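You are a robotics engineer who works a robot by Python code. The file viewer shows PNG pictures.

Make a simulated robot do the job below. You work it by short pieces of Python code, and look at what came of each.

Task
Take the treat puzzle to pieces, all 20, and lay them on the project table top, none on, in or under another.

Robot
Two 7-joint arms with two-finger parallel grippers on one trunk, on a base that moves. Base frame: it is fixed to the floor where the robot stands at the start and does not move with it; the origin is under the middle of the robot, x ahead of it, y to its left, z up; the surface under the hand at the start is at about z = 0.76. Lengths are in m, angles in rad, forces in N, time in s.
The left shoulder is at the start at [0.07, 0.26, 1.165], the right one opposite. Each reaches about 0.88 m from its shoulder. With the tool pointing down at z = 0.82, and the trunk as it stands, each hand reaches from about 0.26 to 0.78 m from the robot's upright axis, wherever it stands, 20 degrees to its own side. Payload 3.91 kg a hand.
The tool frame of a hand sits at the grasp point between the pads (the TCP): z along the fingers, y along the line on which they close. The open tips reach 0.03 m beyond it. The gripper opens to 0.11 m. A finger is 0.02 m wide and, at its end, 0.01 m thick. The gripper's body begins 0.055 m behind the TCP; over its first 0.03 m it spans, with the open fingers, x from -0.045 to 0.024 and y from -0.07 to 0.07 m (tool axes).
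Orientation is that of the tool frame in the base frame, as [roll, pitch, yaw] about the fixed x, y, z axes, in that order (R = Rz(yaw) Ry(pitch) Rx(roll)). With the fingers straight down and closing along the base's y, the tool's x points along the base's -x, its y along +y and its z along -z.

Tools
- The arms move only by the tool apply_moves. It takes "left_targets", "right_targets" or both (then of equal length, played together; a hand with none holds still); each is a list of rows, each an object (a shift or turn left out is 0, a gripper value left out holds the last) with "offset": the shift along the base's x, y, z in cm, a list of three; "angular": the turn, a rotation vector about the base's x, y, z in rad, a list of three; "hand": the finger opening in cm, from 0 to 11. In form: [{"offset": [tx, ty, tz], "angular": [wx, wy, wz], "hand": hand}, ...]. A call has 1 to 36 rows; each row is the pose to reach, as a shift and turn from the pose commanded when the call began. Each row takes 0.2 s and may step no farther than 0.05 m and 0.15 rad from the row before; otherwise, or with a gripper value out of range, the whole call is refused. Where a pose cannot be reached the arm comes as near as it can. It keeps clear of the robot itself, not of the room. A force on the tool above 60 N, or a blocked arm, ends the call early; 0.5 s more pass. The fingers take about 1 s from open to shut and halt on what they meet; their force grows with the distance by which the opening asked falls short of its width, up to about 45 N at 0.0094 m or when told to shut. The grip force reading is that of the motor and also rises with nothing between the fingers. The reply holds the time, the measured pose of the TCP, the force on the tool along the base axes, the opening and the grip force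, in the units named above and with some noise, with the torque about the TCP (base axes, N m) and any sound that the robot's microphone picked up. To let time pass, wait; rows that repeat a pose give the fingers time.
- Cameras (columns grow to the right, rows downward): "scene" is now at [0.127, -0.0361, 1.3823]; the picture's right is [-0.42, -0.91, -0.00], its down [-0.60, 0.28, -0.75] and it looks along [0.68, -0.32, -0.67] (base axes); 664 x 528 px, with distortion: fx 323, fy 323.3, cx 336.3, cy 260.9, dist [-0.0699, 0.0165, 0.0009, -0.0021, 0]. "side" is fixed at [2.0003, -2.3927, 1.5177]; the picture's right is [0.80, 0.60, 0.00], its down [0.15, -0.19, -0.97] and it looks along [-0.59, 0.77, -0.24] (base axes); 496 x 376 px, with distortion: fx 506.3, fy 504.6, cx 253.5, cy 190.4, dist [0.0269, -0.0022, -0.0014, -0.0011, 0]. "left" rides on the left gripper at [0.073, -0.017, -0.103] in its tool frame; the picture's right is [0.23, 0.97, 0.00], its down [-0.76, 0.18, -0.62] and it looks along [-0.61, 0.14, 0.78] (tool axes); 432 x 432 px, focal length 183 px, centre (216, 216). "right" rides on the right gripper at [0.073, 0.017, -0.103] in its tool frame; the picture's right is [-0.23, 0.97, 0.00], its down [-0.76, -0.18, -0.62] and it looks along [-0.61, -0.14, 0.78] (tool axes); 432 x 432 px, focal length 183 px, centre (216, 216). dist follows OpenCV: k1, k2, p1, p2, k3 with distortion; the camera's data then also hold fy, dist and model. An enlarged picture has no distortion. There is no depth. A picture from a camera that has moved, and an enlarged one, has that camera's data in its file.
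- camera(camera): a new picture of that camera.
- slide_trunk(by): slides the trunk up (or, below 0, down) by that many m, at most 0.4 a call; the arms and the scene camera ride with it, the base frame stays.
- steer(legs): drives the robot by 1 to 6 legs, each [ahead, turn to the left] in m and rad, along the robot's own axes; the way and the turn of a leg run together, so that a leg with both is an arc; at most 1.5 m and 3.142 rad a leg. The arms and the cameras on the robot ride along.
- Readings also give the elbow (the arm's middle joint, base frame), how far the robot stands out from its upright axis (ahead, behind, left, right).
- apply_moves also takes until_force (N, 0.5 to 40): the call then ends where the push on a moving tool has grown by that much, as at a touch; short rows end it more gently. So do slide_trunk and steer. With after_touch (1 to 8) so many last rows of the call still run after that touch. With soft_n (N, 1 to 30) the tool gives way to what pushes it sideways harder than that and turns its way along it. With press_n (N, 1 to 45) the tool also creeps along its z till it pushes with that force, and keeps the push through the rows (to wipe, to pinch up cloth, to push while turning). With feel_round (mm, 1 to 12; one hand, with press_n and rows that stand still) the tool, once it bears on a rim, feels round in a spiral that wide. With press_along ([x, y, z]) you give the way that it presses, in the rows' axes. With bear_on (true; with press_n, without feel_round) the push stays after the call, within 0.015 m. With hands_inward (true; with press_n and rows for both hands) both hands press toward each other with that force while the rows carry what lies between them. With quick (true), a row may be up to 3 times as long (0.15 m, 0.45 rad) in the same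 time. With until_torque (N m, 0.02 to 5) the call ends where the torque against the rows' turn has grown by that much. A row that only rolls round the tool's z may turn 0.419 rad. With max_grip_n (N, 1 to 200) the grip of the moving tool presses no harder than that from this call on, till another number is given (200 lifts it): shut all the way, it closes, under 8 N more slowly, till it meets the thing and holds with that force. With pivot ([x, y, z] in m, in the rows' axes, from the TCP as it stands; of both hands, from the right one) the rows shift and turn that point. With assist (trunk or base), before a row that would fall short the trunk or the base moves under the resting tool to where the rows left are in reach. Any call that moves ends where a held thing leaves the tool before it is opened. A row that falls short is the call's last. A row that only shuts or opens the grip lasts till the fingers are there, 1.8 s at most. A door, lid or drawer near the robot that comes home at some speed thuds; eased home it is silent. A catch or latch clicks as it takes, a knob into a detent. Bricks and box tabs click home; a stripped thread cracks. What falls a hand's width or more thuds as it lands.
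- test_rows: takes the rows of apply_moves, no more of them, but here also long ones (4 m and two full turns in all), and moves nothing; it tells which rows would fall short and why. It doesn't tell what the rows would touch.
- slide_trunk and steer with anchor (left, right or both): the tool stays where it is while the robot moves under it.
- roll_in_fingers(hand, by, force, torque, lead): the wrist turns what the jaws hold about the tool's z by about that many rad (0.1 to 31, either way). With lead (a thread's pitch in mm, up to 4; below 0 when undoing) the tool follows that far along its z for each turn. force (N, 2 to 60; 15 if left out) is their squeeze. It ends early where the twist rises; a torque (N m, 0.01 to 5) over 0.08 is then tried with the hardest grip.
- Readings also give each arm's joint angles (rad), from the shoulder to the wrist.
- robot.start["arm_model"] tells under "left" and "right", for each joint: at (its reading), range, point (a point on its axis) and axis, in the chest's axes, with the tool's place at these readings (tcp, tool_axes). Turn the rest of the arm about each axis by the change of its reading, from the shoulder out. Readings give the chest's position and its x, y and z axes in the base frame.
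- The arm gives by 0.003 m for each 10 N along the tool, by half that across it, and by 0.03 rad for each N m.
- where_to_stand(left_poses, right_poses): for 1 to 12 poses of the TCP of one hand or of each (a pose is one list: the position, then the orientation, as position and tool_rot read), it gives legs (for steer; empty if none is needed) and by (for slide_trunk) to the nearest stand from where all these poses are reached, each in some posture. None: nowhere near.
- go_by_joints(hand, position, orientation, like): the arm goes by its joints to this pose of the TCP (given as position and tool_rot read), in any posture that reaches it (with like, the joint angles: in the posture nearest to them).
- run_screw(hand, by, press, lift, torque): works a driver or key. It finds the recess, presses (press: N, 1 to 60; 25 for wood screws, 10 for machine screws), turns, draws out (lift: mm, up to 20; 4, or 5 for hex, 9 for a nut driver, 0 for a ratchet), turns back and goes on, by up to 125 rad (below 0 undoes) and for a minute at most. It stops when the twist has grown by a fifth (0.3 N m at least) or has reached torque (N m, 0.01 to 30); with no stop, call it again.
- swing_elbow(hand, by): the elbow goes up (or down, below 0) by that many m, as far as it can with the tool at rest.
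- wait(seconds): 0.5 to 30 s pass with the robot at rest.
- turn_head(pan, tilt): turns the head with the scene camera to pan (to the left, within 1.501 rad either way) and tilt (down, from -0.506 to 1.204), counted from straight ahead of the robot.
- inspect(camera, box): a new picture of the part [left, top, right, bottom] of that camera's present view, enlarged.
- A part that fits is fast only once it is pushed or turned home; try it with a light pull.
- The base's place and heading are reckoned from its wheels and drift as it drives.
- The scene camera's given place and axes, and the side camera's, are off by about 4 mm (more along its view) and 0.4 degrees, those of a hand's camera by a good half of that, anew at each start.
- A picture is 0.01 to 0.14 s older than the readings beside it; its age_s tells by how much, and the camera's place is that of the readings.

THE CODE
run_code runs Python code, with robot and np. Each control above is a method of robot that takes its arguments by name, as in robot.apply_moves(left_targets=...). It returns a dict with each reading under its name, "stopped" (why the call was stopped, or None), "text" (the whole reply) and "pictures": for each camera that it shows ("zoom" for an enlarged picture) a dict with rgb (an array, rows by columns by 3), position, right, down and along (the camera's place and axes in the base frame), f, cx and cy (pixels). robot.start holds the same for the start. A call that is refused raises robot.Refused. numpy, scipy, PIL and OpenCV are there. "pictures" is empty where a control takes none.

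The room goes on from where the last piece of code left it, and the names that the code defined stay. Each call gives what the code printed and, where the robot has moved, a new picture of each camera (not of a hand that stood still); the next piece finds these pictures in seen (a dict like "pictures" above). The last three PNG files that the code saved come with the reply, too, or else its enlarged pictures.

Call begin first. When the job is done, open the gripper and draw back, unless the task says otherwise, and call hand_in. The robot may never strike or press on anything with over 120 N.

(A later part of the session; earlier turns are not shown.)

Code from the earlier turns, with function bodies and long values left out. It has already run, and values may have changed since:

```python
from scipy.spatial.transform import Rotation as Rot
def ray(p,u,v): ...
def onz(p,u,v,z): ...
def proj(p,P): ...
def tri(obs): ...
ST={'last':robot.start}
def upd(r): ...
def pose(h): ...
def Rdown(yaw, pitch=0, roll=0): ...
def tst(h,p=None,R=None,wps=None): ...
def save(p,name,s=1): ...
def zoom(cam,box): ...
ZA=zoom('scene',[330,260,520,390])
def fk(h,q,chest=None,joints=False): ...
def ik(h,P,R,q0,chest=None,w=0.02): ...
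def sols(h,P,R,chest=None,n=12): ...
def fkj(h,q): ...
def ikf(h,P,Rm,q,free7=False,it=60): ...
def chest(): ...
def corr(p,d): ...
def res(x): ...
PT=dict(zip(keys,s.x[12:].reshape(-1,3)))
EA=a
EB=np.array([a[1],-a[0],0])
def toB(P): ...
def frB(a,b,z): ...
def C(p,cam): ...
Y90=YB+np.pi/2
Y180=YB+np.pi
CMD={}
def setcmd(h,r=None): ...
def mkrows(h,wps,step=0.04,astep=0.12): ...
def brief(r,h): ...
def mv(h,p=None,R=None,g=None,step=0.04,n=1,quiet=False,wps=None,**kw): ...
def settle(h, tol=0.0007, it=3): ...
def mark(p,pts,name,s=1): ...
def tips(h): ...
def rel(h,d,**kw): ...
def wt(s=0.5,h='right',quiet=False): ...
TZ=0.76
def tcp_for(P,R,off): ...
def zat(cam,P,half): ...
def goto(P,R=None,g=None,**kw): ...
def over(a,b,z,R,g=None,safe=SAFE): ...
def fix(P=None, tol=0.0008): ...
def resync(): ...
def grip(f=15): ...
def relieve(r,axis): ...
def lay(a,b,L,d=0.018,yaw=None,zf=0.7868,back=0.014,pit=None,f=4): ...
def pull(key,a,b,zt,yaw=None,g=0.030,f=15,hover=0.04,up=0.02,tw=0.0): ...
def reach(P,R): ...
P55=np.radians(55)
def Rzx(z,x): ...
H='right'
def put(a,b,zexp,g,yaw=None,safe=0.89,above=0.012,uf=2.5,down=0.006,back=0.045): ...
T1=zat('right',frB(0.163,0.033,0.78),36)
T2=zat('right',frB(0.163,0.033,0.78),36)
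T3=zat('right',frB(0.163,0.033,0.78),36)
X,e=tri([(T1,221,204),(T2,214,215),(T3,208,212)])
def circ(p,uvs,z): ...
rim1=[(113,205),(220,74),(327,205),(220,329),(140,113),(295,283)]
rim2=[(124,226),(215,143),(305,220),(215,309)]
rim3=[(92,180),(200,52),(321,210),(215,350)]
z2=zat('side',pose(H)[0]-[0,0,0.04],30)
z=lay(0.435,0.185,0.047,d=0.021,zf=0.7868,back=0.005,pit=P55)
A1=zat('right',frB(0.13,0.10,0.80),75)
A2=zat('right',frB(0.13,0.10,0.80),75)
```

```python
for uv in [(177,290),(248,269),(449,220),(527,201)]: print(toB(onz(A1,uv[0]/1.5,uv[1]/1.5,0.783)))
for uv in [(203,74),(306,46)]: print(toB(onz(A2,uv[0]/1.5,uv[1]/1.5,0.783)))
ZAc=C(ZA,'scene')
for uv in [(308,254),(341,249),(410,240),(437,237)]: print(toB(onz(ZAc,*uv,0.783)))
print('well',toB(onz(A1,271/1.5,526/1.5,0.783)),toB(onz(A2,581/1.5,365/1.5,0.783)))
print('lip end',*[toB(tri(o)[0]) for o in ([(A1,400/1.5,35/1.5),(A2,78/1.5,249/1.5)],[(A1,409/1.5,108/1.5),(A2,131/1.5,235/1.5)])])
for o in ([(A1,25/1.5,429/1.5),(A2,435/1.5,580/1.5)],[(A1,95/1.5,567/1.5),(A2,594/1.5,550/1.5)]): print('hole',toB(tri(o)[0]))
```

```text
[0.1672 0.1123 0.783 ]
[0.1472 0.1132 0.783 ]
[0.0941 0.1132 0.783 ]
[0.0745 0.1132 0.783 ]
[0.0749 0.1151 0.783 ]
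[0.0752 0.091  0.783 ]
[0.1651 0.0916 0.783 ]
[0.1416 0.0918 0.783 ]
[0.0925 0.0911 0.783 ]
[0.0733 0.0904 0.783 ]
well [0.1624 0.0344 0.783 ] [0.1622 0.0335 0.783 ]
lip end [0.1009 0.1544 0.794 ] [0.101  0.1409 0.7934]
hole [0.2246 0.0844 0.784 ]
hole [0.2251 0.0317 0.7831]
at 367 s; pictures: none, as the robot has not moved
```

```python
mv(H,frB(0.1207,0.1025,0.875),Rdown(Y90),g=0.04,quiet=True); fix(frB(0.1207,0.1025,0.875))
rel(H,[0,0,-0.037],step=0.012,quiet=True); fix(frB(0.1207,0.1025,0.838))
r=grip(22); r=relieve(r,EB)
for i in range(5):
    r=rel(H,[0,0,0.002],n=2,quiet=True); t=r['text']; r=wt(0.5)
    if 'heard' in t: print([l for l in t.split('\n') if 'heard' in l])
    if r['right_force'][2]<-13: break
z2=zat('side',frB(0.12,0.1,0.80),35)
```

```text
r t=371.8 B [0.1214 0.1025 0.8759] err [-0.  -0.8 -1.2] aerr [-0.003  0.001 -0.001] F [0.1, -1.0, 0.5] w 0.0443 gf 0.0
r t=374.9 B [0.1208 0.1028 0.8394] err [-0.2 -0.6 -0.5] aerr [-0.     0.006 -0.   ] F [0.5, 0.5, 0.1] w 0.0403 gf 0.0
r t=377.2 B [0.1209 0.1032 0.839 ] err [ 0.2 -0.6 -0.9] aerr [-0.001  0.004 -0.   ] F [-0.9, -0.5, 0.9] w 0.0231 gf 22.1
r t=378.2 B [0.1211 0.1033 0.8408] err [ 0.4 -0.4 -1.1] aerr [-0.001  0.004 -0.   ] F [-0.5, 0.2, -0.5] w 0.0231 gf 21.5
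r t=379.6 B [0.1212 0.1038 0.8426] err [ 0.9 -0.4 -1.3] aerr [-0.001  0.004 -0.   ] F [0.3, 0.3, 0.2] w 0.0231 gf 21.5
r t=380.8 B [0.1211 0.1032 0.8454] err [ 0.3 -0.4 -0.5] aerr [-0.001  0.004 -0.   ] F [-0.6, -0.8, -0.4] w 0.0231 gf 21.5
r t=382.0 B [0.1201 0.1028 0.8458] err [-0.4 -1.2 -2.1] aerr [-0.002 -0.     0.001] F [1.1, -0.2, 0.7] w 0.0231 gf 22.1
r t=383.2 B [0.1212 0.1025 0.8486] err [-0.4 -0.1 -1.3] aerr [-0.002  0.001  0.001] F [0.2, -0.8, 0.2] w 0.0231 gf 21.9
at 383 s; pictures: scene, right, side, 465_zoom.png
```

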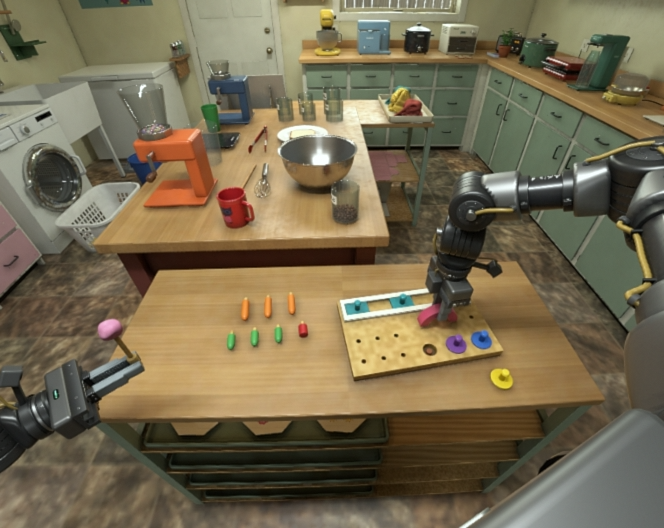

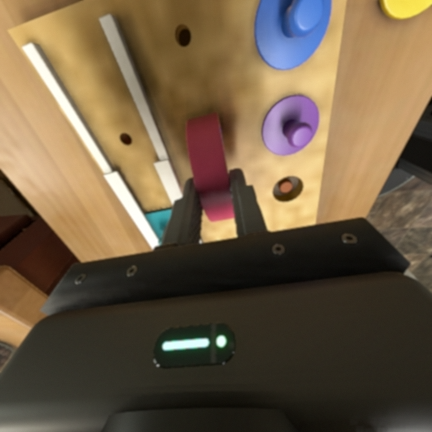

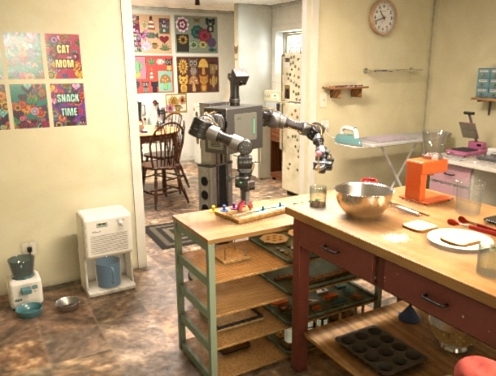

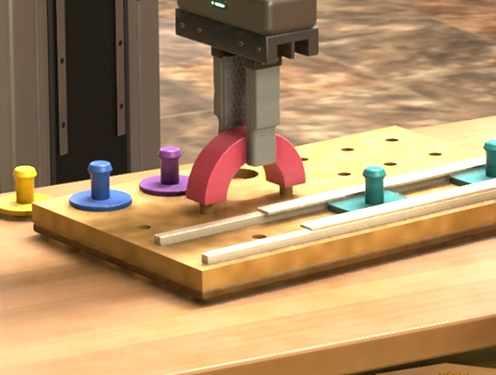

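```python
rel(H,[0,0,0.012],step=0.003); rel(H,[0,0,0.05],step=0.02,quiet=True)
z2=zat('side',pose(H)[0]-[0,0,0.05],35)
def tiltA(R,t): 
    # fingers lean outward (+b) by t
    R2=Rot.from_rotvec(EA*t)*R
    if R2.apply([0,0,1])@EB<0: R2=Rot.from_rotvec(-EA*t)*R
    return R2
Ra=tiltA(Rdown(Y90),np.radians(47))
Pa=tcp_for(frB(-0.105,0.22,TZ+0.012),Ra,[0,0,0.068]); print(toB(Pa),reach(Pa,Ra))
wps=[dict(p=frB(-0.105,0.15,0.91)),dict(p=Pa+[0,0,0.05],R=Ra),dict(p=Pa,step=0.015)]
tst(H,wps=wps)
```

```text
r t=384.3 B [0.1209 0.1029 0.8607] err [-0.1 -0.5 -1.2] aerr [-0.002 -0.     0.001] F [0.7, -0.1, 0.2] w 0.0231 gf 21.3
[-0.105   0.1703  0.8184] (array([ 1.14,  1.53, -1.86,  1.62, -0.05, -0.28,  0.2 ]), np.float64(0.0), np.float64(0.71), array([ 0.11, -0.64,  1.16]))
every row is in reach
at 385 s; pictures: scene, right, left, side, 470_zoom.png
```

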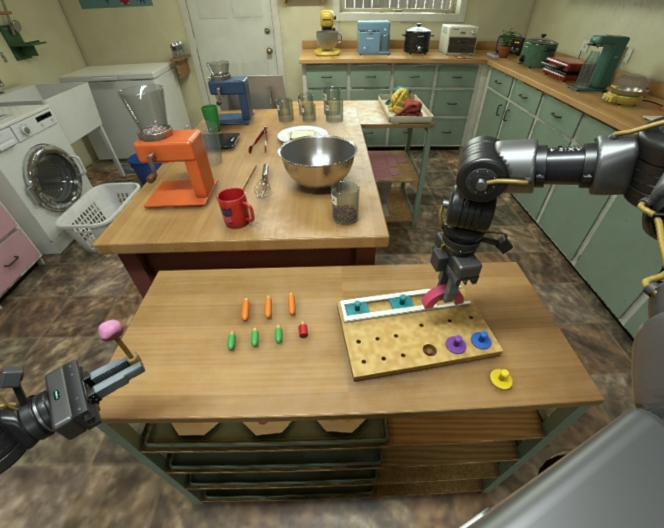

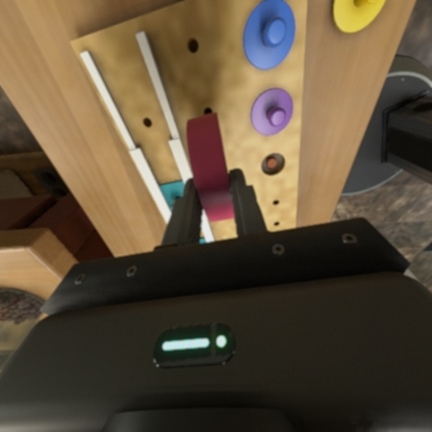

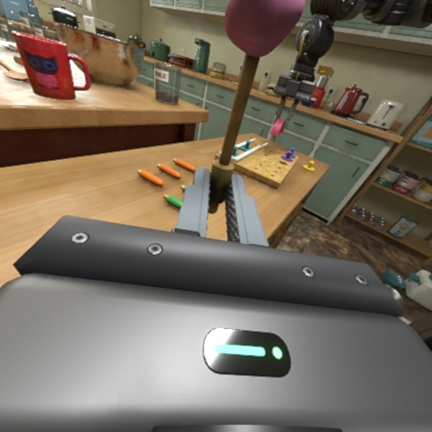

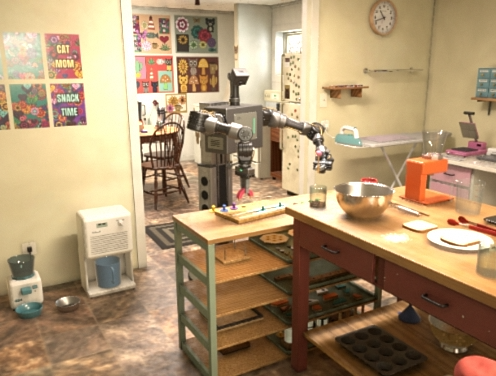

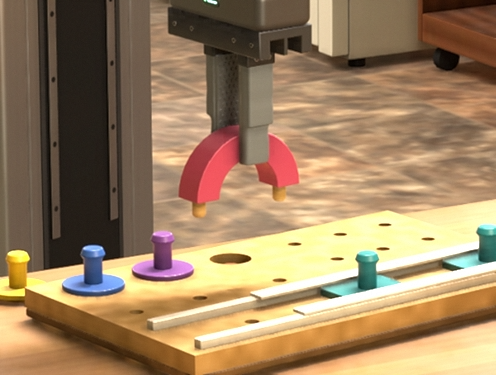

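```python
mv(H,wps=wps); wt()
r=rel(H,[0,0,-0.016],step=0.001,until_force=2.5); wt()
z2=zat('side',pose(H)[0]-[0,0,0.02],35)
```

```text
r t=389.3 B [-0.1048  0.1715  0.8156] err [ 1.2 -0.1 -2.8] aerr [ 0.003 -0.004 -0.005] F [0.0, -0.3, 0.1] w 0.0231 gf 21.4
r t=389.8 B [-0.1047  0.1716  0.8155] err [ 1.4 -0.  -2.9] aerr [ 0.003 -0.004 -0.004] F [-0.1, 0.2, 0.4] w 0.0231 gf 21.6
r t=392.9 B [-0.1047  0.1703  0.8077] err [0.1 0.3 0. ] aerr [ 0.002 -0.006 -0.004] F [-0.6, 0.2, 0.6] w 0.0231 gf 21.6
   >> stopped in row 13 (right hand): the force on the tool changed by as much as was asked; the commanded pose now lies on the row's line, as far along as the tool got
r t=393.4 B [-0.1057  0.1689  0.808 ] err [-1.5 -0.3  0.3] aerr [ 0.002 -0.006 -0.004] F [1.0, 1.1, 1.4] w 0.0231 gf 22.0
at 393 s; pictures: scene, right, left, side, 478_zoom.png
```

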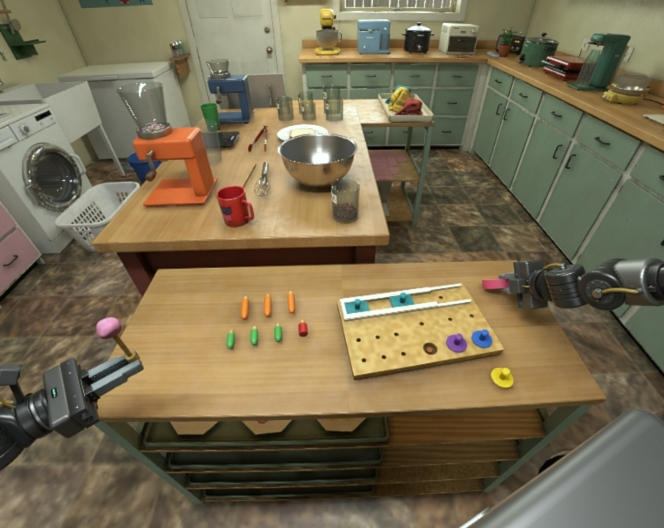

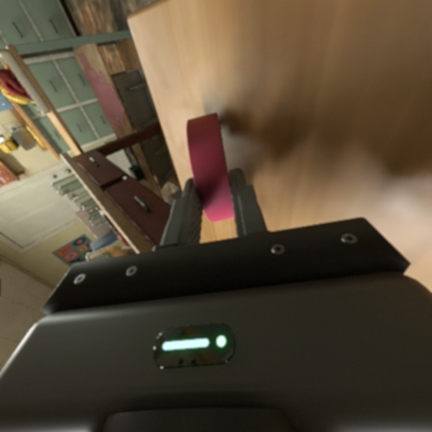

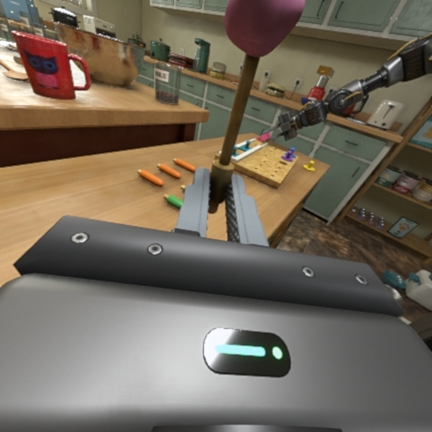

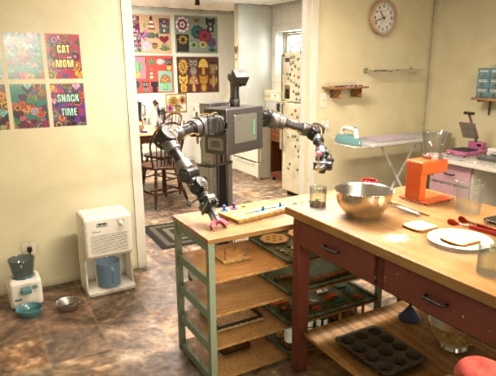

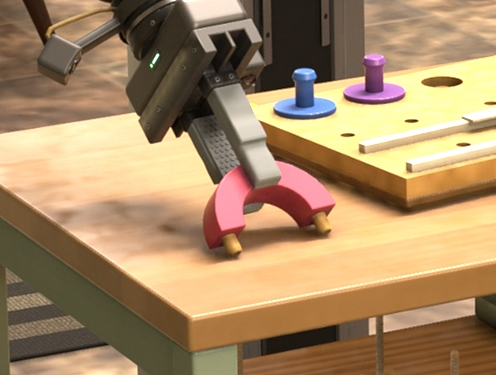

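```python
for g in (0.028,0.035,0.043): mv(H,g=g,n=3,quiet=True)
wt()
z1=zat('side',pose(H)[0]-[0,0,0.02],35)
rel(H,-EB*0.04,step=0.003); wt()
z2=zat('side',pose(H)[0]-[0,0,0.02],35)
```

```text
r t=396.8 B [-0.1066  0.1703  0.8081] err [-0.4 -1.5  0.4] aerr [ 0.002 -0.006 -0.004] F [0.0, 0.3, -1.2] w 0.0435 gf 0.0
r t=400.0 B [-0.1047  0.1303  0.8085] err [0.1 0.3 0.8] aerr [ 0.002 -0.006 -0.004] F [0.2, 0.8, -0.4] w 0.0435 gf 0.0
r t=400.5 B [-0.1046  0.1303  0.8085] err [0.2 0.4 0.8] aerr [ 0.002 -0.006 -0.004] F [0.5, 0.3, 0.0] w 0.0435 gf 0.2
at 400 s; pictures: scene, right, side, 485_zoom.png, 489_zoom.png
```

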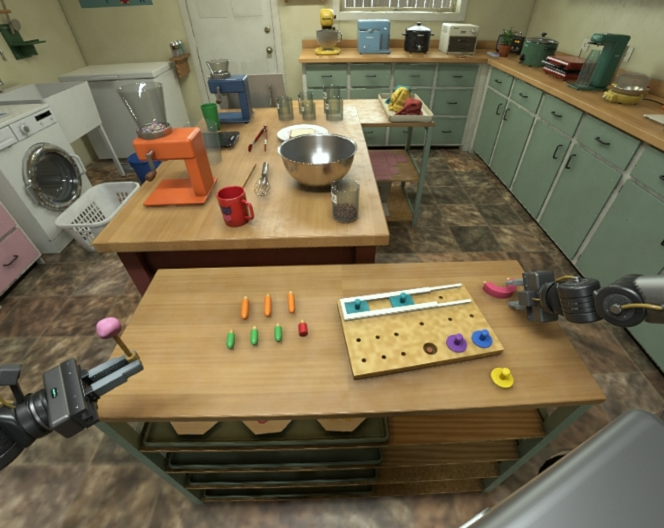

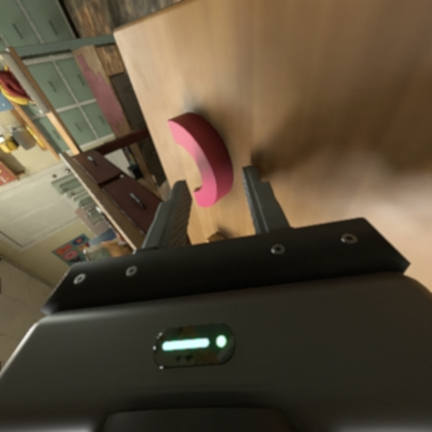

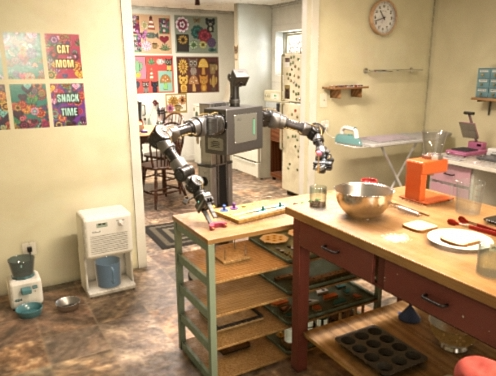

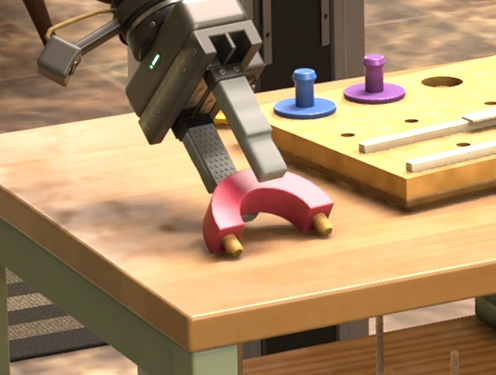

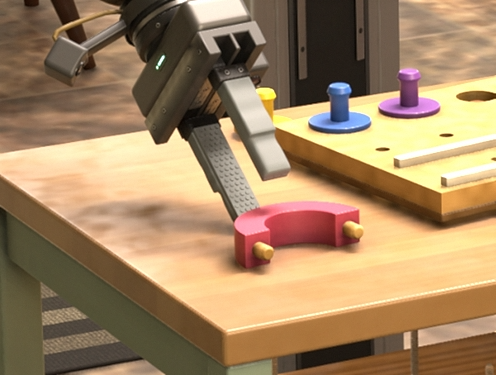

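```python
rel(H,np.array([0,0,0.07])-EB*0.01,step=0.02,quiet=True)
def lid(key,a,b):
    over(a,b,0.86,Rdown(Y180),g=0.034); fix(frB(a,b,0.86))
    W=C(zoom('right',[150,100,280,230]),'right'); mark(W,[PT[key]],key+'.png',1)
    rel(H,[0,0,-0.038],step=0.012,quiet=True); fix(frB(a,b,0.822))
    r=grip(15); r=relieve(r,EA); z0=pose(H)[0][2]
    r=rel(H,[0,0,0.005],step=0.002)
    assert abs(r['right_force'][2])<10
    r=rel(H,[0,0,0.012],step=0.003); assert abs(r['right_force'][2])<3
    return z0
z0=lid('purple',0.0995,0.034); put(0.54,0.012,z0-0.0205,0.034)
z0=lid('blue',0.0368,0.034); put(0.47,0.005,z0-0.0205,0.034)
over(0.182,0.1715,0.86,Rdown(Y180),g=0.034); fix(frB(0.182,0.1715,0.86))
W=C(zoom('right',[130,80,300,230]),'right'); mark(W,[PT['s1']],'a.png',1.3)
```

```text
r t=408.4 B [0.1003 0.0318 0.8608] err [-0.3  0.3  0.5] aerr [-0.002 -0.001 -0.004] F [0.3, 0.2, 0.1] w 0.0346 gf 0.0
r t=411.4 B [0.1005 0.0332 0.8217] err [-0.2  0.2  0.9] aerr [-0.002  0.    -0.004] F [-0.7, 0.9, -0.5] w 0.0346 gf 0.1
r t=414.2 B [0.1005 0.0341 0.8222] err [0.7 0.  1.4] aerr [-0.002  0.    -0.004] F [0.2, -0.3, 0.1] w 0.0167 gf 12.8
r t=415.1 B [0.1001 0.0339 0.8263] err [ 0.4 -0.3  0.5] aerr [-0.002  0.    -0.004] F [-0.2, 0.0, 0.0] w 0.0167 gf 13.0
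r t=416.3 B [0.0991 0.0336 0.8389] err [-0.1 -1.2  1.1] aerr [-0.002  0.    -0.004] F [0.1, -0.2, -0.2] w 0.0167 gf 12.7
r t=425.8 B [0.5394 0.0114 0.8002] err [-0.7 -0.4  0. ] aerr [-0.002  0.002 -0.004] F [-0.2, -0.8, 1.2] w 0.0167 gf 13.1
   >> stopped in row 15 (right hand): the force on the tool changed by as much as was asked; the commanded pose now lies on the row's line, as far along as the tool got
r t=426.3 B [0.5395 0.0115 0.8002] err [-0.6 -0.3  0. ] aerr [-0.002  0.002 -0.004] F [-1.0, 0.5, 0.2] w 0.0167 gf 12.7
r t=436.0 B [0.0358 0.033  0.8597] err [ 0.  -0.4  0.9] aerr [ 0.001 -0.001 -0.003] F [-0.5, 1.1, 0.4] w 0.0338 gf 0.0
r t=438.8 B [0.0357 0.0339 0.8219] err [-0.8 -0.8  0.4] aerr [ 0.001 -0.001 -0.003] F [-0.7, -0.3, -0.1] w 0.0338 gf 0.0
r t=441.6 B [0.0376 0.0345 0.8226] err [0.3 0.9 1.1] aerr [ 0.002 -0.    -0.003] F [0.3, 0.3, 0.3] w 0.0165 gf 13.0
r t=442.7 B [0.0354 0.0352 0.8259] err [ 0.4 -1.4 -0.6] aerr [ 0.002 -0.    -0.003] F [0.5, -0.7, 0.2] w 0.0165 gf 12.8
r t=443.9 B [0.0352 0.0342 0.8407] err [-0.6 -1.3  2.2] aerr [ 0.002 -0.    -0.003] F [-0.9, -0.5, -0.3] w 0.0165 gf 13.0
r t=453.4 B [0.4687 0.0057 0.8005] err [ 0.3 -1.5  0. ] aerr [ 0.002 -0.    -0.003] F [0.8, 0.3, -0.1] w 0.0165 gf 13.0
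   >> stopped in row 16 (right hand): the force on the tool changed by as much as was asked; the commanded pose now lies on the row's line, as far along as the tool got
r t=453.9 B [0.4687 0.0057 0.8005] err [ 0.3 -1.5  0. ] aerr [ 0.002 -0.    -0.003] F [0.3, -0.6, 0.5] w 0.0165 gf 13.2
r t=462.6 B [0.1828 0.172  0.8613] err [-0.4  0.3  0. ] aerr [ 0.002 -0.    -0.004] F [0.6, 0.7, -1.0] w 0.0337 gf 0.1
at 463 s; pictures: scene, right, side, purple.png, blue.png, a.png
```

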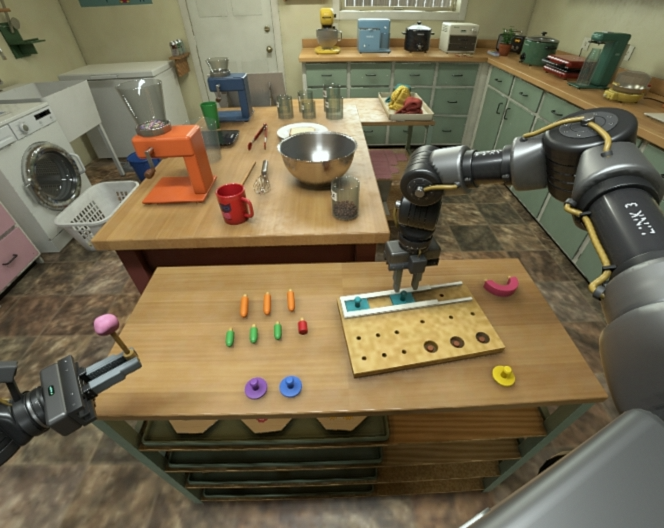

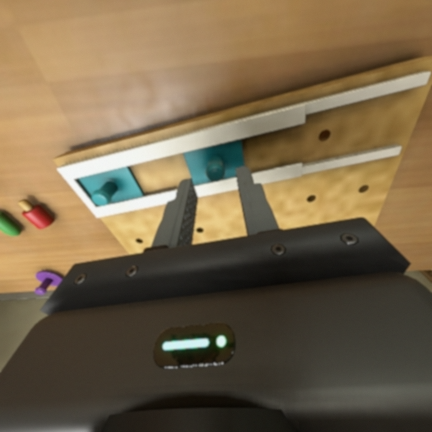

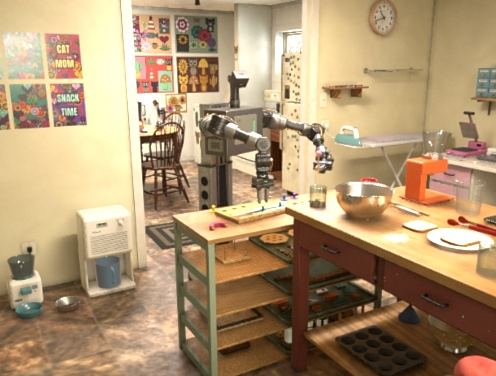

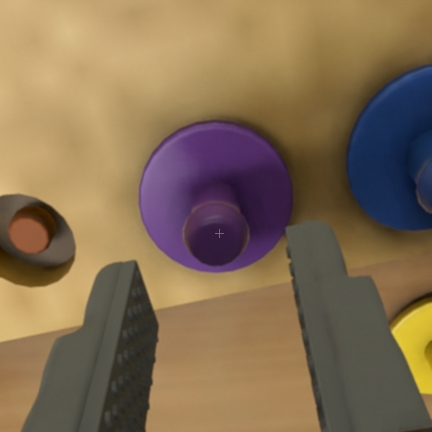

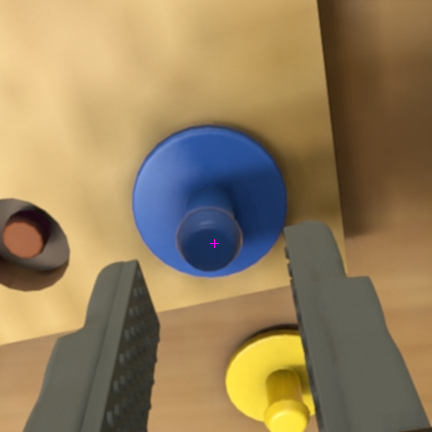

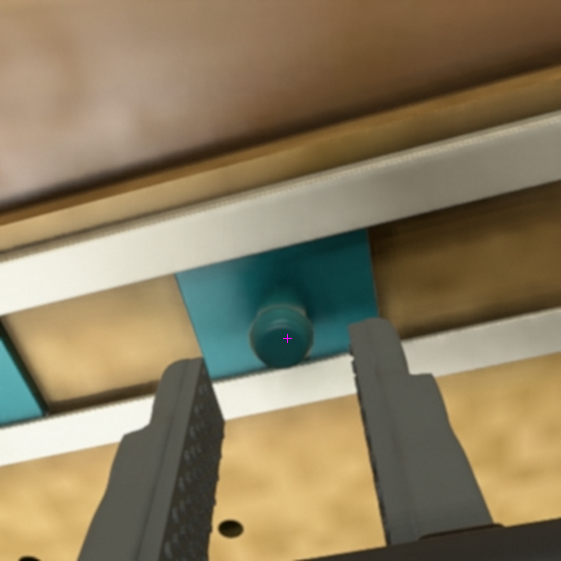

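```python
def slider(a,b):
    rel(H,[0,0,-0.035],step=0.012,quiet=True); fix(frB(a,b,0.825))
    r=grip(6); z0=pose(H)[0][2]
    cur=a
    while cur>0.0625:
        d=min(0.06,cur-0.062); cur-=d
        r=rel(H,-EA*d,step=0.004,until_force=8)
        assert not r['stopped']
    wt()
    return z0
z0=slider(0.1825,0.1715)
z1=zat('right',frB(0.10,0.1715,0.79),90)
z2=zat('scene',frB(0.13,0.1715,0.79),55)
```

```text
r t=465.3 B [0.1822 0.1709 0.8257] err [ 0.3 -1.  -0.8] aerr [ 0.002 -0.    -0.004] F [0.7, 0.3, 0.7] w 0.0337 gf 0.0
r t=468.2 B [0.1826 0.1709 0.8257] err [ 0.4 -0.6 -0.8] aerr [-0.001  0.    -0.005] F [-0.7, 0.0, 0.7] w 0.017 gf 8.9
r t=471.6 B [0.1226 0.1706 0.8266] err [ 0.2 -0.5  0.1] aerr [ 0.002  0.002 -0.005] F [0.4, 0.6, 0.0] w 0.017 gf 8.7
r t=475.0 B [0.0628 0.1714 0.8264] err [ 1.  -0.5 -0.1] aerr [ 0.002 -0.    -0.005] F [-0.4, 0.4, 0.9] w 0.017 gf 8.7
r t=475.5 B [0.0629 0.1714 0.8264] err [ 1.  -0.4 -0.1] aerr [-0.001  0.    -0.005] F [0.1, -0.9, 0.7] w 0.017 gf 9.0
at 476 s; pictures: scene, right, side, 555_zoom.png, 557_zoom.png
```

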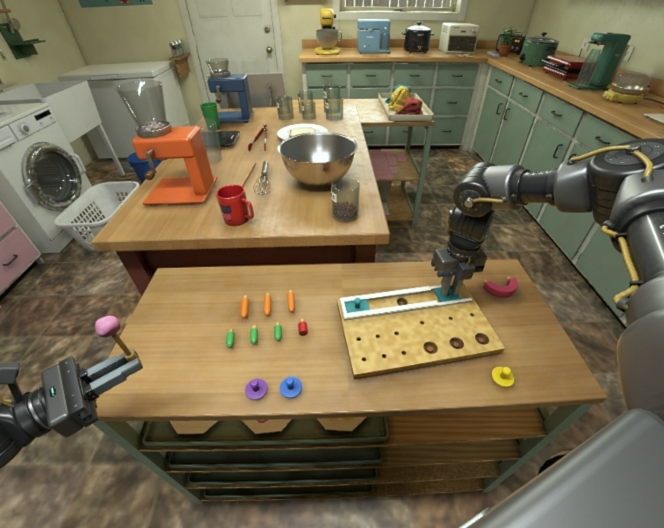

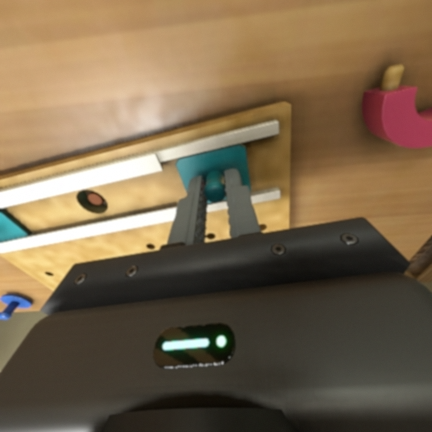

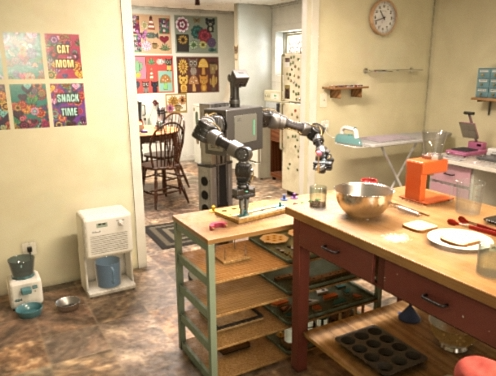

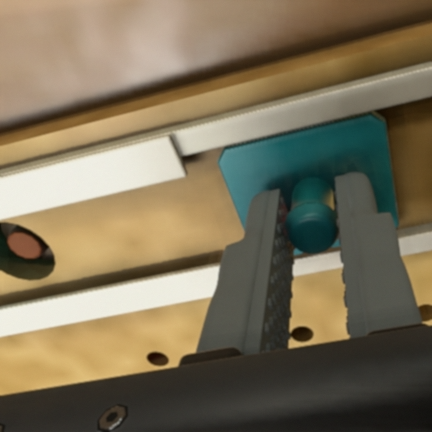

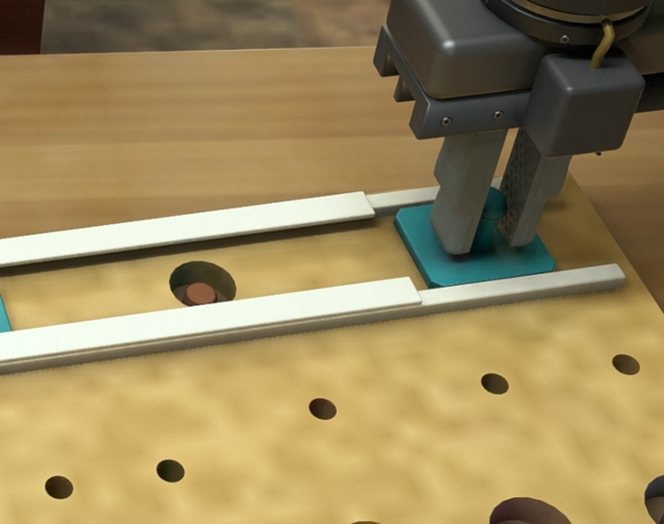

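```python
mv(H,g=0.0,n=2,max_grip_n=15,quiet=True)
r=rel(H,[0,0,0.018],step=0.003); assert abs(r['right_force'][2])<3
put(0.545,0.077,z0-0.0218,0.034)
over(0.2965,0.1712,0.86,Rdown(Y180),g=0.034); fix(frB(0.2965,0.1712,0.86))
W=C(zoom('right',[130,80,300,230]),'right'); mark(W,[PT['s2']],'a.png',1)
z0=slider(0.2965,0.1712)
```

```text
r t=477.6 B [0.0624 0.1702 0.8446] err [-0.3 -0.6  0.1] aerr [ 0.002 -0.    -0.005] F [0.4, 0.2, -0.4] w 0.0167 gf 12.7
r t=487.6 B [0.5451 0.0773 0.8009] err [0.3 0.  0. ] aerr [ 0.001 -0.    -0.006] F [0.3, -0.1, 0.0] w 0.0167 gf 12.2
   >> stopped in row 16 (right hand): the force on the tool changed by as much as was asked; the commanded pose now lies on the row's line, as far along as the tool got
r t=488.1 B [0.5451 0.0773 0.8009] err [0.3 0.  0. ] aerr [ 0.001 -0.    -0.006] F [0.4, -0.1, 0.7] w 0.0167 gf 13.5
r t=496.0 B [0.2959 0.1715 0.8598] err [ 0.1 -0.6 -0.2] aerr [ 0.001  0.002 -0.005] F [-0.1, -0.1, -0.2] w 0.0337 gf 0.2
r t=498.2 B [0.2961 0.1717 0.8249] err [ 0.3 -0.5 -0.1] aerr [ 0.001  0.001 -0.005] F [0.2, 0.3, -0.5] w 0.0337 gf 0.0
r t=500.8 B [0.2976 0.1716 0.8264] err [0.7 1.  1.4] aerr [ 0.001  0.002 -0.005] F [0.0, 0.5, 0.9] w 0.0168 gf 9.6
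r t=504.2 B [0.2362 0.1732 0.825 ] err [ 1.9 -0.8  0. ] aerr [ 0.001  0.002 -0.004] F [-0.3, 1.0, 0.2] w 0.0168 gf 8.8
r t=507.6 B [0.176  0.1731 0.8248] err [ 1.7 -1.  -0.2] aerr [ 0.001  0.002 -0.005] F [0.9, -0.1, 0.7] w 0.0168 gf 9.1
r t=510.2 B [0.1412 0.1724 0.8253] err [ 1.1 -0.3  0.3] aerr [-0.002 -0.001 -0.005] F [-0.4, 0.7, 1.1] w 0.0168 gf 9.0
   >> stopped in row 11 (right hand): the force on the tool changed by as much as was asked; the commanded pose now lies on the row's line, as far along as the tool got
Traceback (most recent call last):
  File "code47", line 7, in <module>
    z0=slider(0.2965,0.1712)
  File "code46", line 9, in slider
    assert not r['stopped']
           ^^^^^^^^^^^^^^^^
AssertionError
at 510 s; pictures: scene, right, left, side, a.png
```

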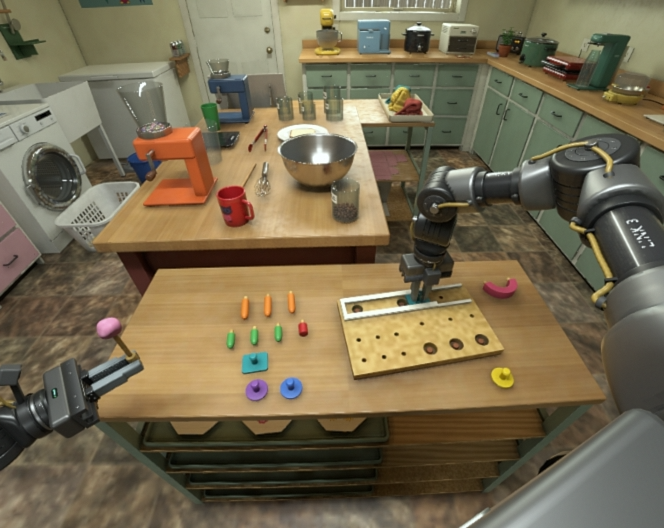

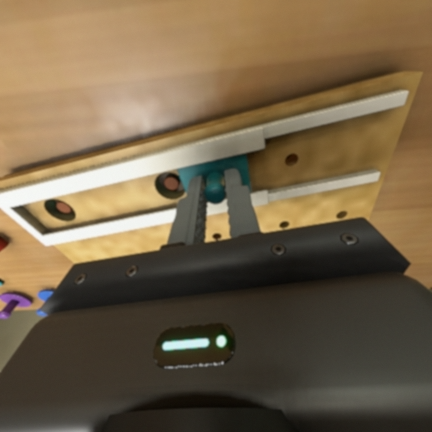

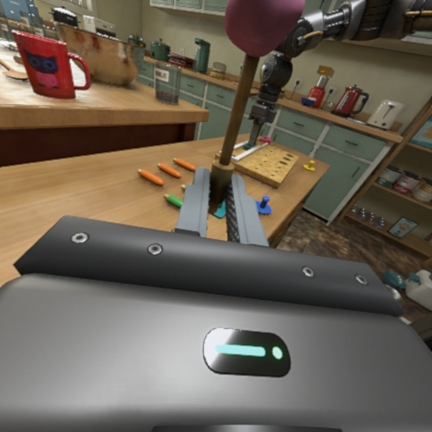

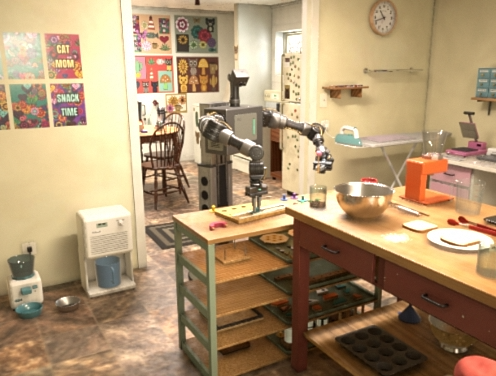

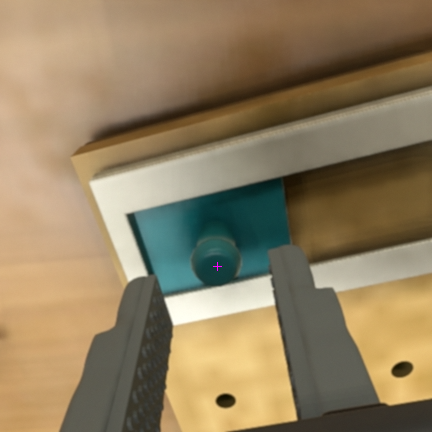

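```python
print(ST['last']['chest position'])
for i in range(4):
    a=toB(CMD[H][0])[0]; d=min(0.02,a-0.062)
    if d<0.001: break
    r=rel(H,-EA*d,step=0.004,until_force=8)
    if r['stopped']: break
wt()
z1=zat('right',frB(0.10,0.1715,0.79),90)
```

```text
[0.001, 0.001, 1.178]
r t=511.7 B [0.1206 0.1716 0.8252] err [ 0.2 -0.6  0.2] aerr [-0.     0.001 -0.005] F [0.0, 0.0, -0.7] w 0.0168 gf 8.8
r t=513.2 B [0.1016 0.1718 0.8248] err [ 0.7  0.3 -0.2] aerr [-0.     0.001 -0.005] F [0.5, 0.5, 0.0] w 0.0168 gf 9.2
r t=514.8 B [0.0806 0.1724 0.8257] err [ 1.  -0.8  0.7] aerr [-0.001 -0.001 -0.005] F [-0.5, -0.2, -0.1] w 0.0168 gf 8.6
r t=516.1 B [0.0627 0.1709 0.8263] err [-0.1  0.7  1.3] aerr [-0.     0.001 -0.005] F [0.1, 0.7, 0.4] w 0.0168 gf 9.0
r t=516.6 B [0.0627 0.171  0.8263] err [0.  0.7 1.3] aerr [-0.     0.001 -0.005] F [0.5, 0.5, 0.7] w 0.0168 gf 8.7
at 517 s; pictures: scene, right, left, side, 588_zoom.png
```

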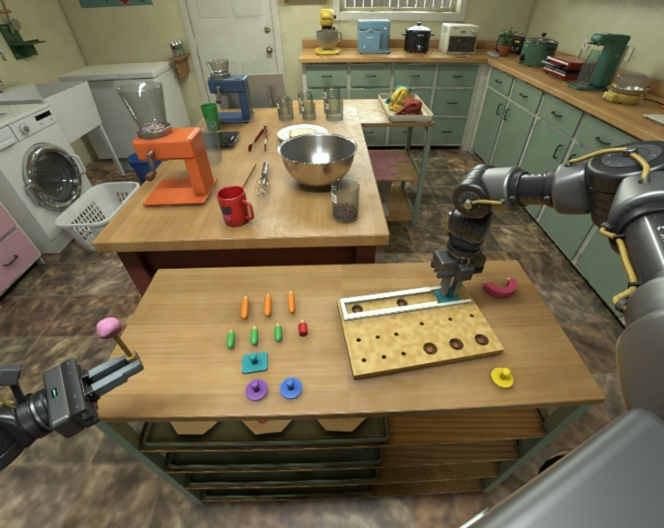

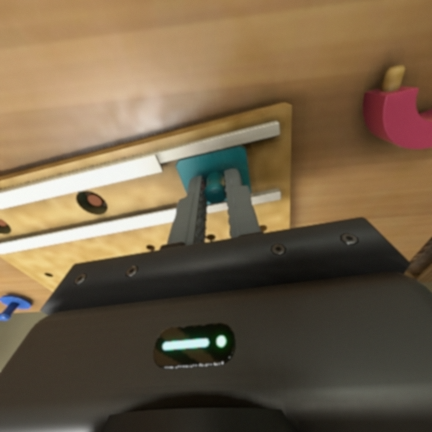

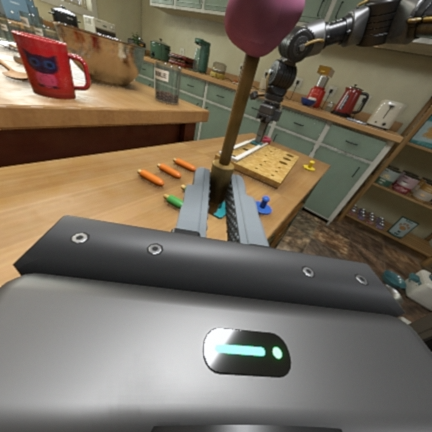

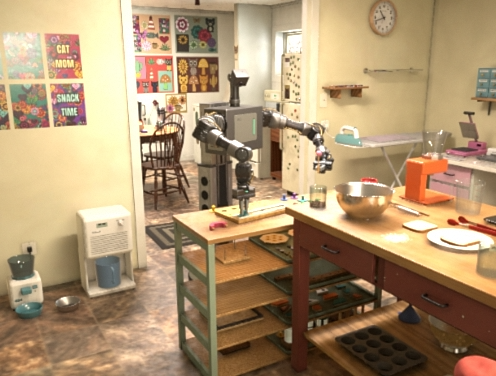

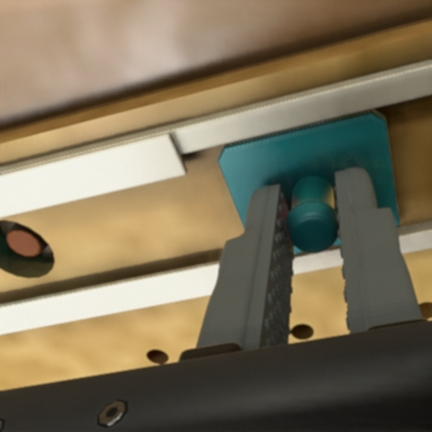

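```python
mv(H,g=0.0,n=2,max_grip_n=15,quiet=True)
r=rel(H,[0,0,0.018],step=0.003); assert abs(r['right_force'][2])<3
put(0.47,0.077,0.8015,0.034)
over(0.355,0.1715,0.88,Rdown(Y90),g=0.06,safe=0.88); wt()
U1=zat('right',frB(0.2965,0.1715,0.78),40)
mv(H,frB(0.24,0.1715,0.88),quiet=True); wt()
U2=zat('right',frB(0.182,0.1715,0.78),40)
U3=zat('right',frB(0.2965,0.1715,0.78),40)
```

```text
r t=518.8 B [0.0622 0.1714 0.8434] err [0.2 0.1 0.4] aerr [-0.001 -0.001 -0.003] F [-0.9, 0.3, -0.6] w 0.0166 gf 12.7
r t=528.0 B [0.471  0.0768 0.8005] err [0.1 1.  0. ] aerr [-0.     0.001 -0.005] F [-0.1, 0.6, 0.3] w 0.0166 gf 12.8
   >> stopped in row 15 (right hand): the force on the tool changed by as much as was asked; the commanded pose now lies on the row's line, as far along as the tool got
r t=528.5 B [0.471  0.0768 0.8005] err [0.1 1.  0. ] aerr [-0.     0.001 -0.005] F [0.4, -0.8, 1.3] w 0.0166 gf 13.1
r t=535.9 B [0.3555 0.171  0.8801] err [-0.3  0.6  0.1] aerr [-0.002 -0.    -0.001] F [0.3, -0.8, -0.2] w 0.0596 gf 0.1
r t=537.5 B [0.2398 0.1715 0.8802] err [-0.1 -0.2  0.2] aerr [ 0.001  0.001 -0.003] F [-0.1, -0.6, -0.1] w 0.0596 gf 0.0
at 538 s; pictures: scene, right, side, 604_zoom.png, 608_zoom.png, 610_zoom.png
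```

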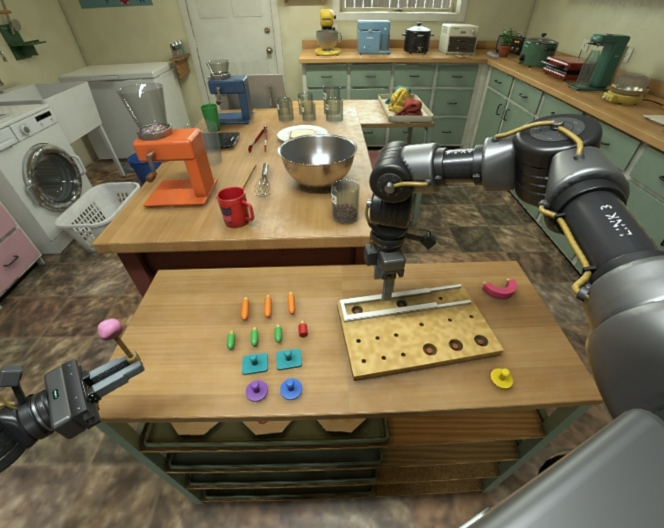

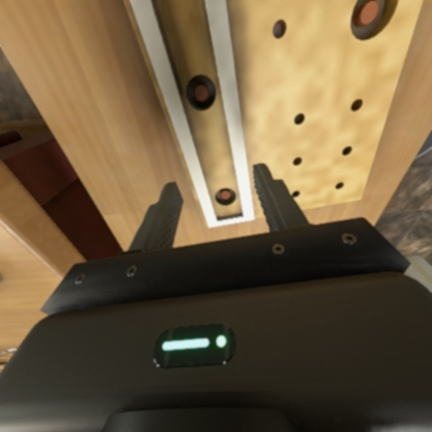

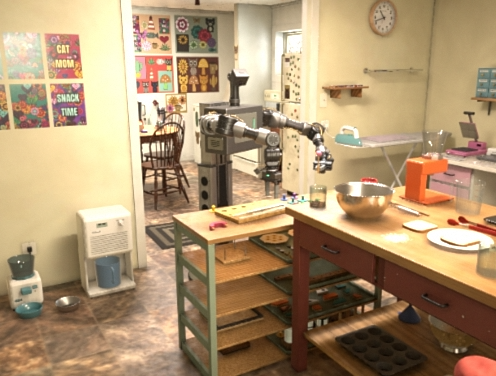

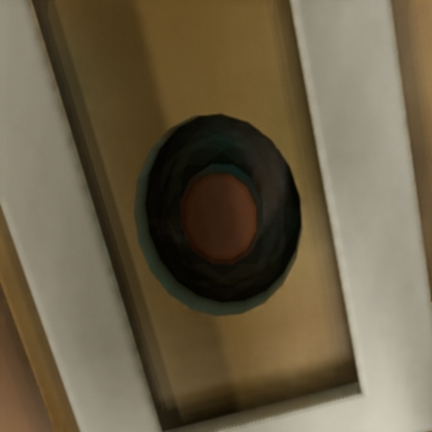

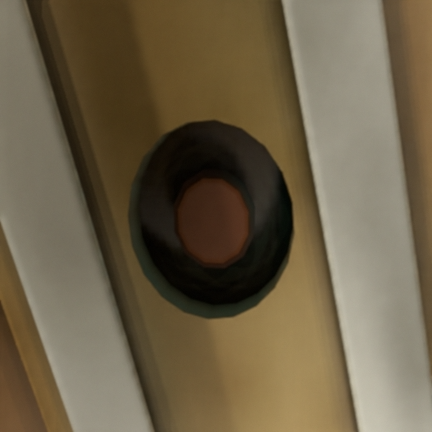

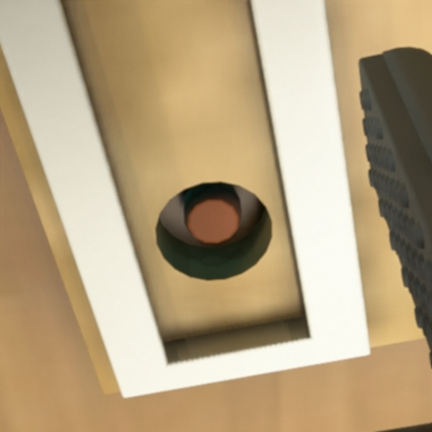

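```python
X,e=tri([(U1,220,216),(U3,213,221)]); print('treat top',toB(X),e)
X,e=tri([(U1,218,214),(U3,214,230)]); print('rim centre',toB(X),e)
print(circ(U1,[(135,205),(218,114),(301,215),(220,316)],0.783),circ(U3,[(156,232),(212,181),(272,228),(215,280)],0.783),circ(U2,[(128,215),(211,120),(295,215),(215,319)],0.783))
print(circ(U1,[(180,215),(220,171),(259,216),(221,262)],0.780),circ(U2,[(176,220),(213,177),(251,222),(214,267)],0.780))
for z in (0.766,0.769,0.772): print(z,circ(U3,[(161,212),(180,238),(215,249),(250,233),(266,207)],z))
for uv in [(168,364),(311,337),(125,397),(371,352)]: print(toB(onz(U3,*uv,0.794)))
```

```text
treat top [0.2962 0.171  0.7826] [0.0007, 0.0007]
rim centre [0.2956 0.1709 0.7876] [0.0008, 0.0008]
(array([0.2967, 0.1707]), np.float64(0.027996382959655276)) (array([0.2992, 0.1721]), np.float64(0.02830293711498209)) (array([0.183 , 0.1726]), np.float64(0.028467557906548074))
(array([0.2965, 0.1706]), np.float64(0.013156408639005985)) (array([0.183 , 0.1725]), np.float64(0.013015615957736109))
0.766 (array([0.3016, 0.1719]), np.float64(0.027203252395703797))
0.769 (array([0.2998, 0.1717]), np.float64(0.026832311816144067))
0.772 (array([0.298 , 0.1715]), np.float64(0.0264613712365715))
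[0.3284 0.1902 0.794 ]
[0.328  0.1536 0.794 ]
[0.3369 0.2037 0.794 ]
[0.3363 0.1394 0.794 ]
at 538 s; pictures: none, as the robot has not moved
```

```python
def fix2(P,tol=0.0005,it=5,axes=(1,1,1),show=True):
    for i in range(it):
        wt(0.5,H,quiet=True); e=(P-pose(H)[0])*np.array(axes)
        if np.linalg.norm(e)<tol: break
        mv(H,CMD[H][0]+e*0.8,n=1,quiet=True)
    else: wt(0.5,H,quiet=True)
    if show: brief(ST['last'],H)
def ring(c,r,z,n=16): return [frB(c[0]+r*np.cos(t),c[1]+r*np.sin(t),z) for t in np.linspace(0,2*np.pi,n,endpoint=False)]
WY=np.array([0.1623,0.034]); ZB_=0.784
w=0.039
over(WY[0],WY[1]-0.001-w/2,0.83,Rdown(Y90),g=w,safe=0.87)
fix2(frB(WY[0],WY[1]-0.001-w/2,0.822))
W=zat('right',frB(*WY,0.784),45); mark(W,ring(WY,0.016,ZB_)+tips(H),'a.png',1.5)
W2=zat('scene',frB(*WY,0.784),40); mark(W2,ring(WY,0.016,ZB_)+tips(H),'b.png',1)
```

```text
r t=545.8 B [0.1614 0.0122 0.8233] err [-0.4 -0.6  1. ] aerr [-0.002  0.002 -0.003] F [0.2, 0.4, -0.6] w 0.0394 gf 0.0
at 546 s; pictures: scene, right, left, side, a.png, b.png
```

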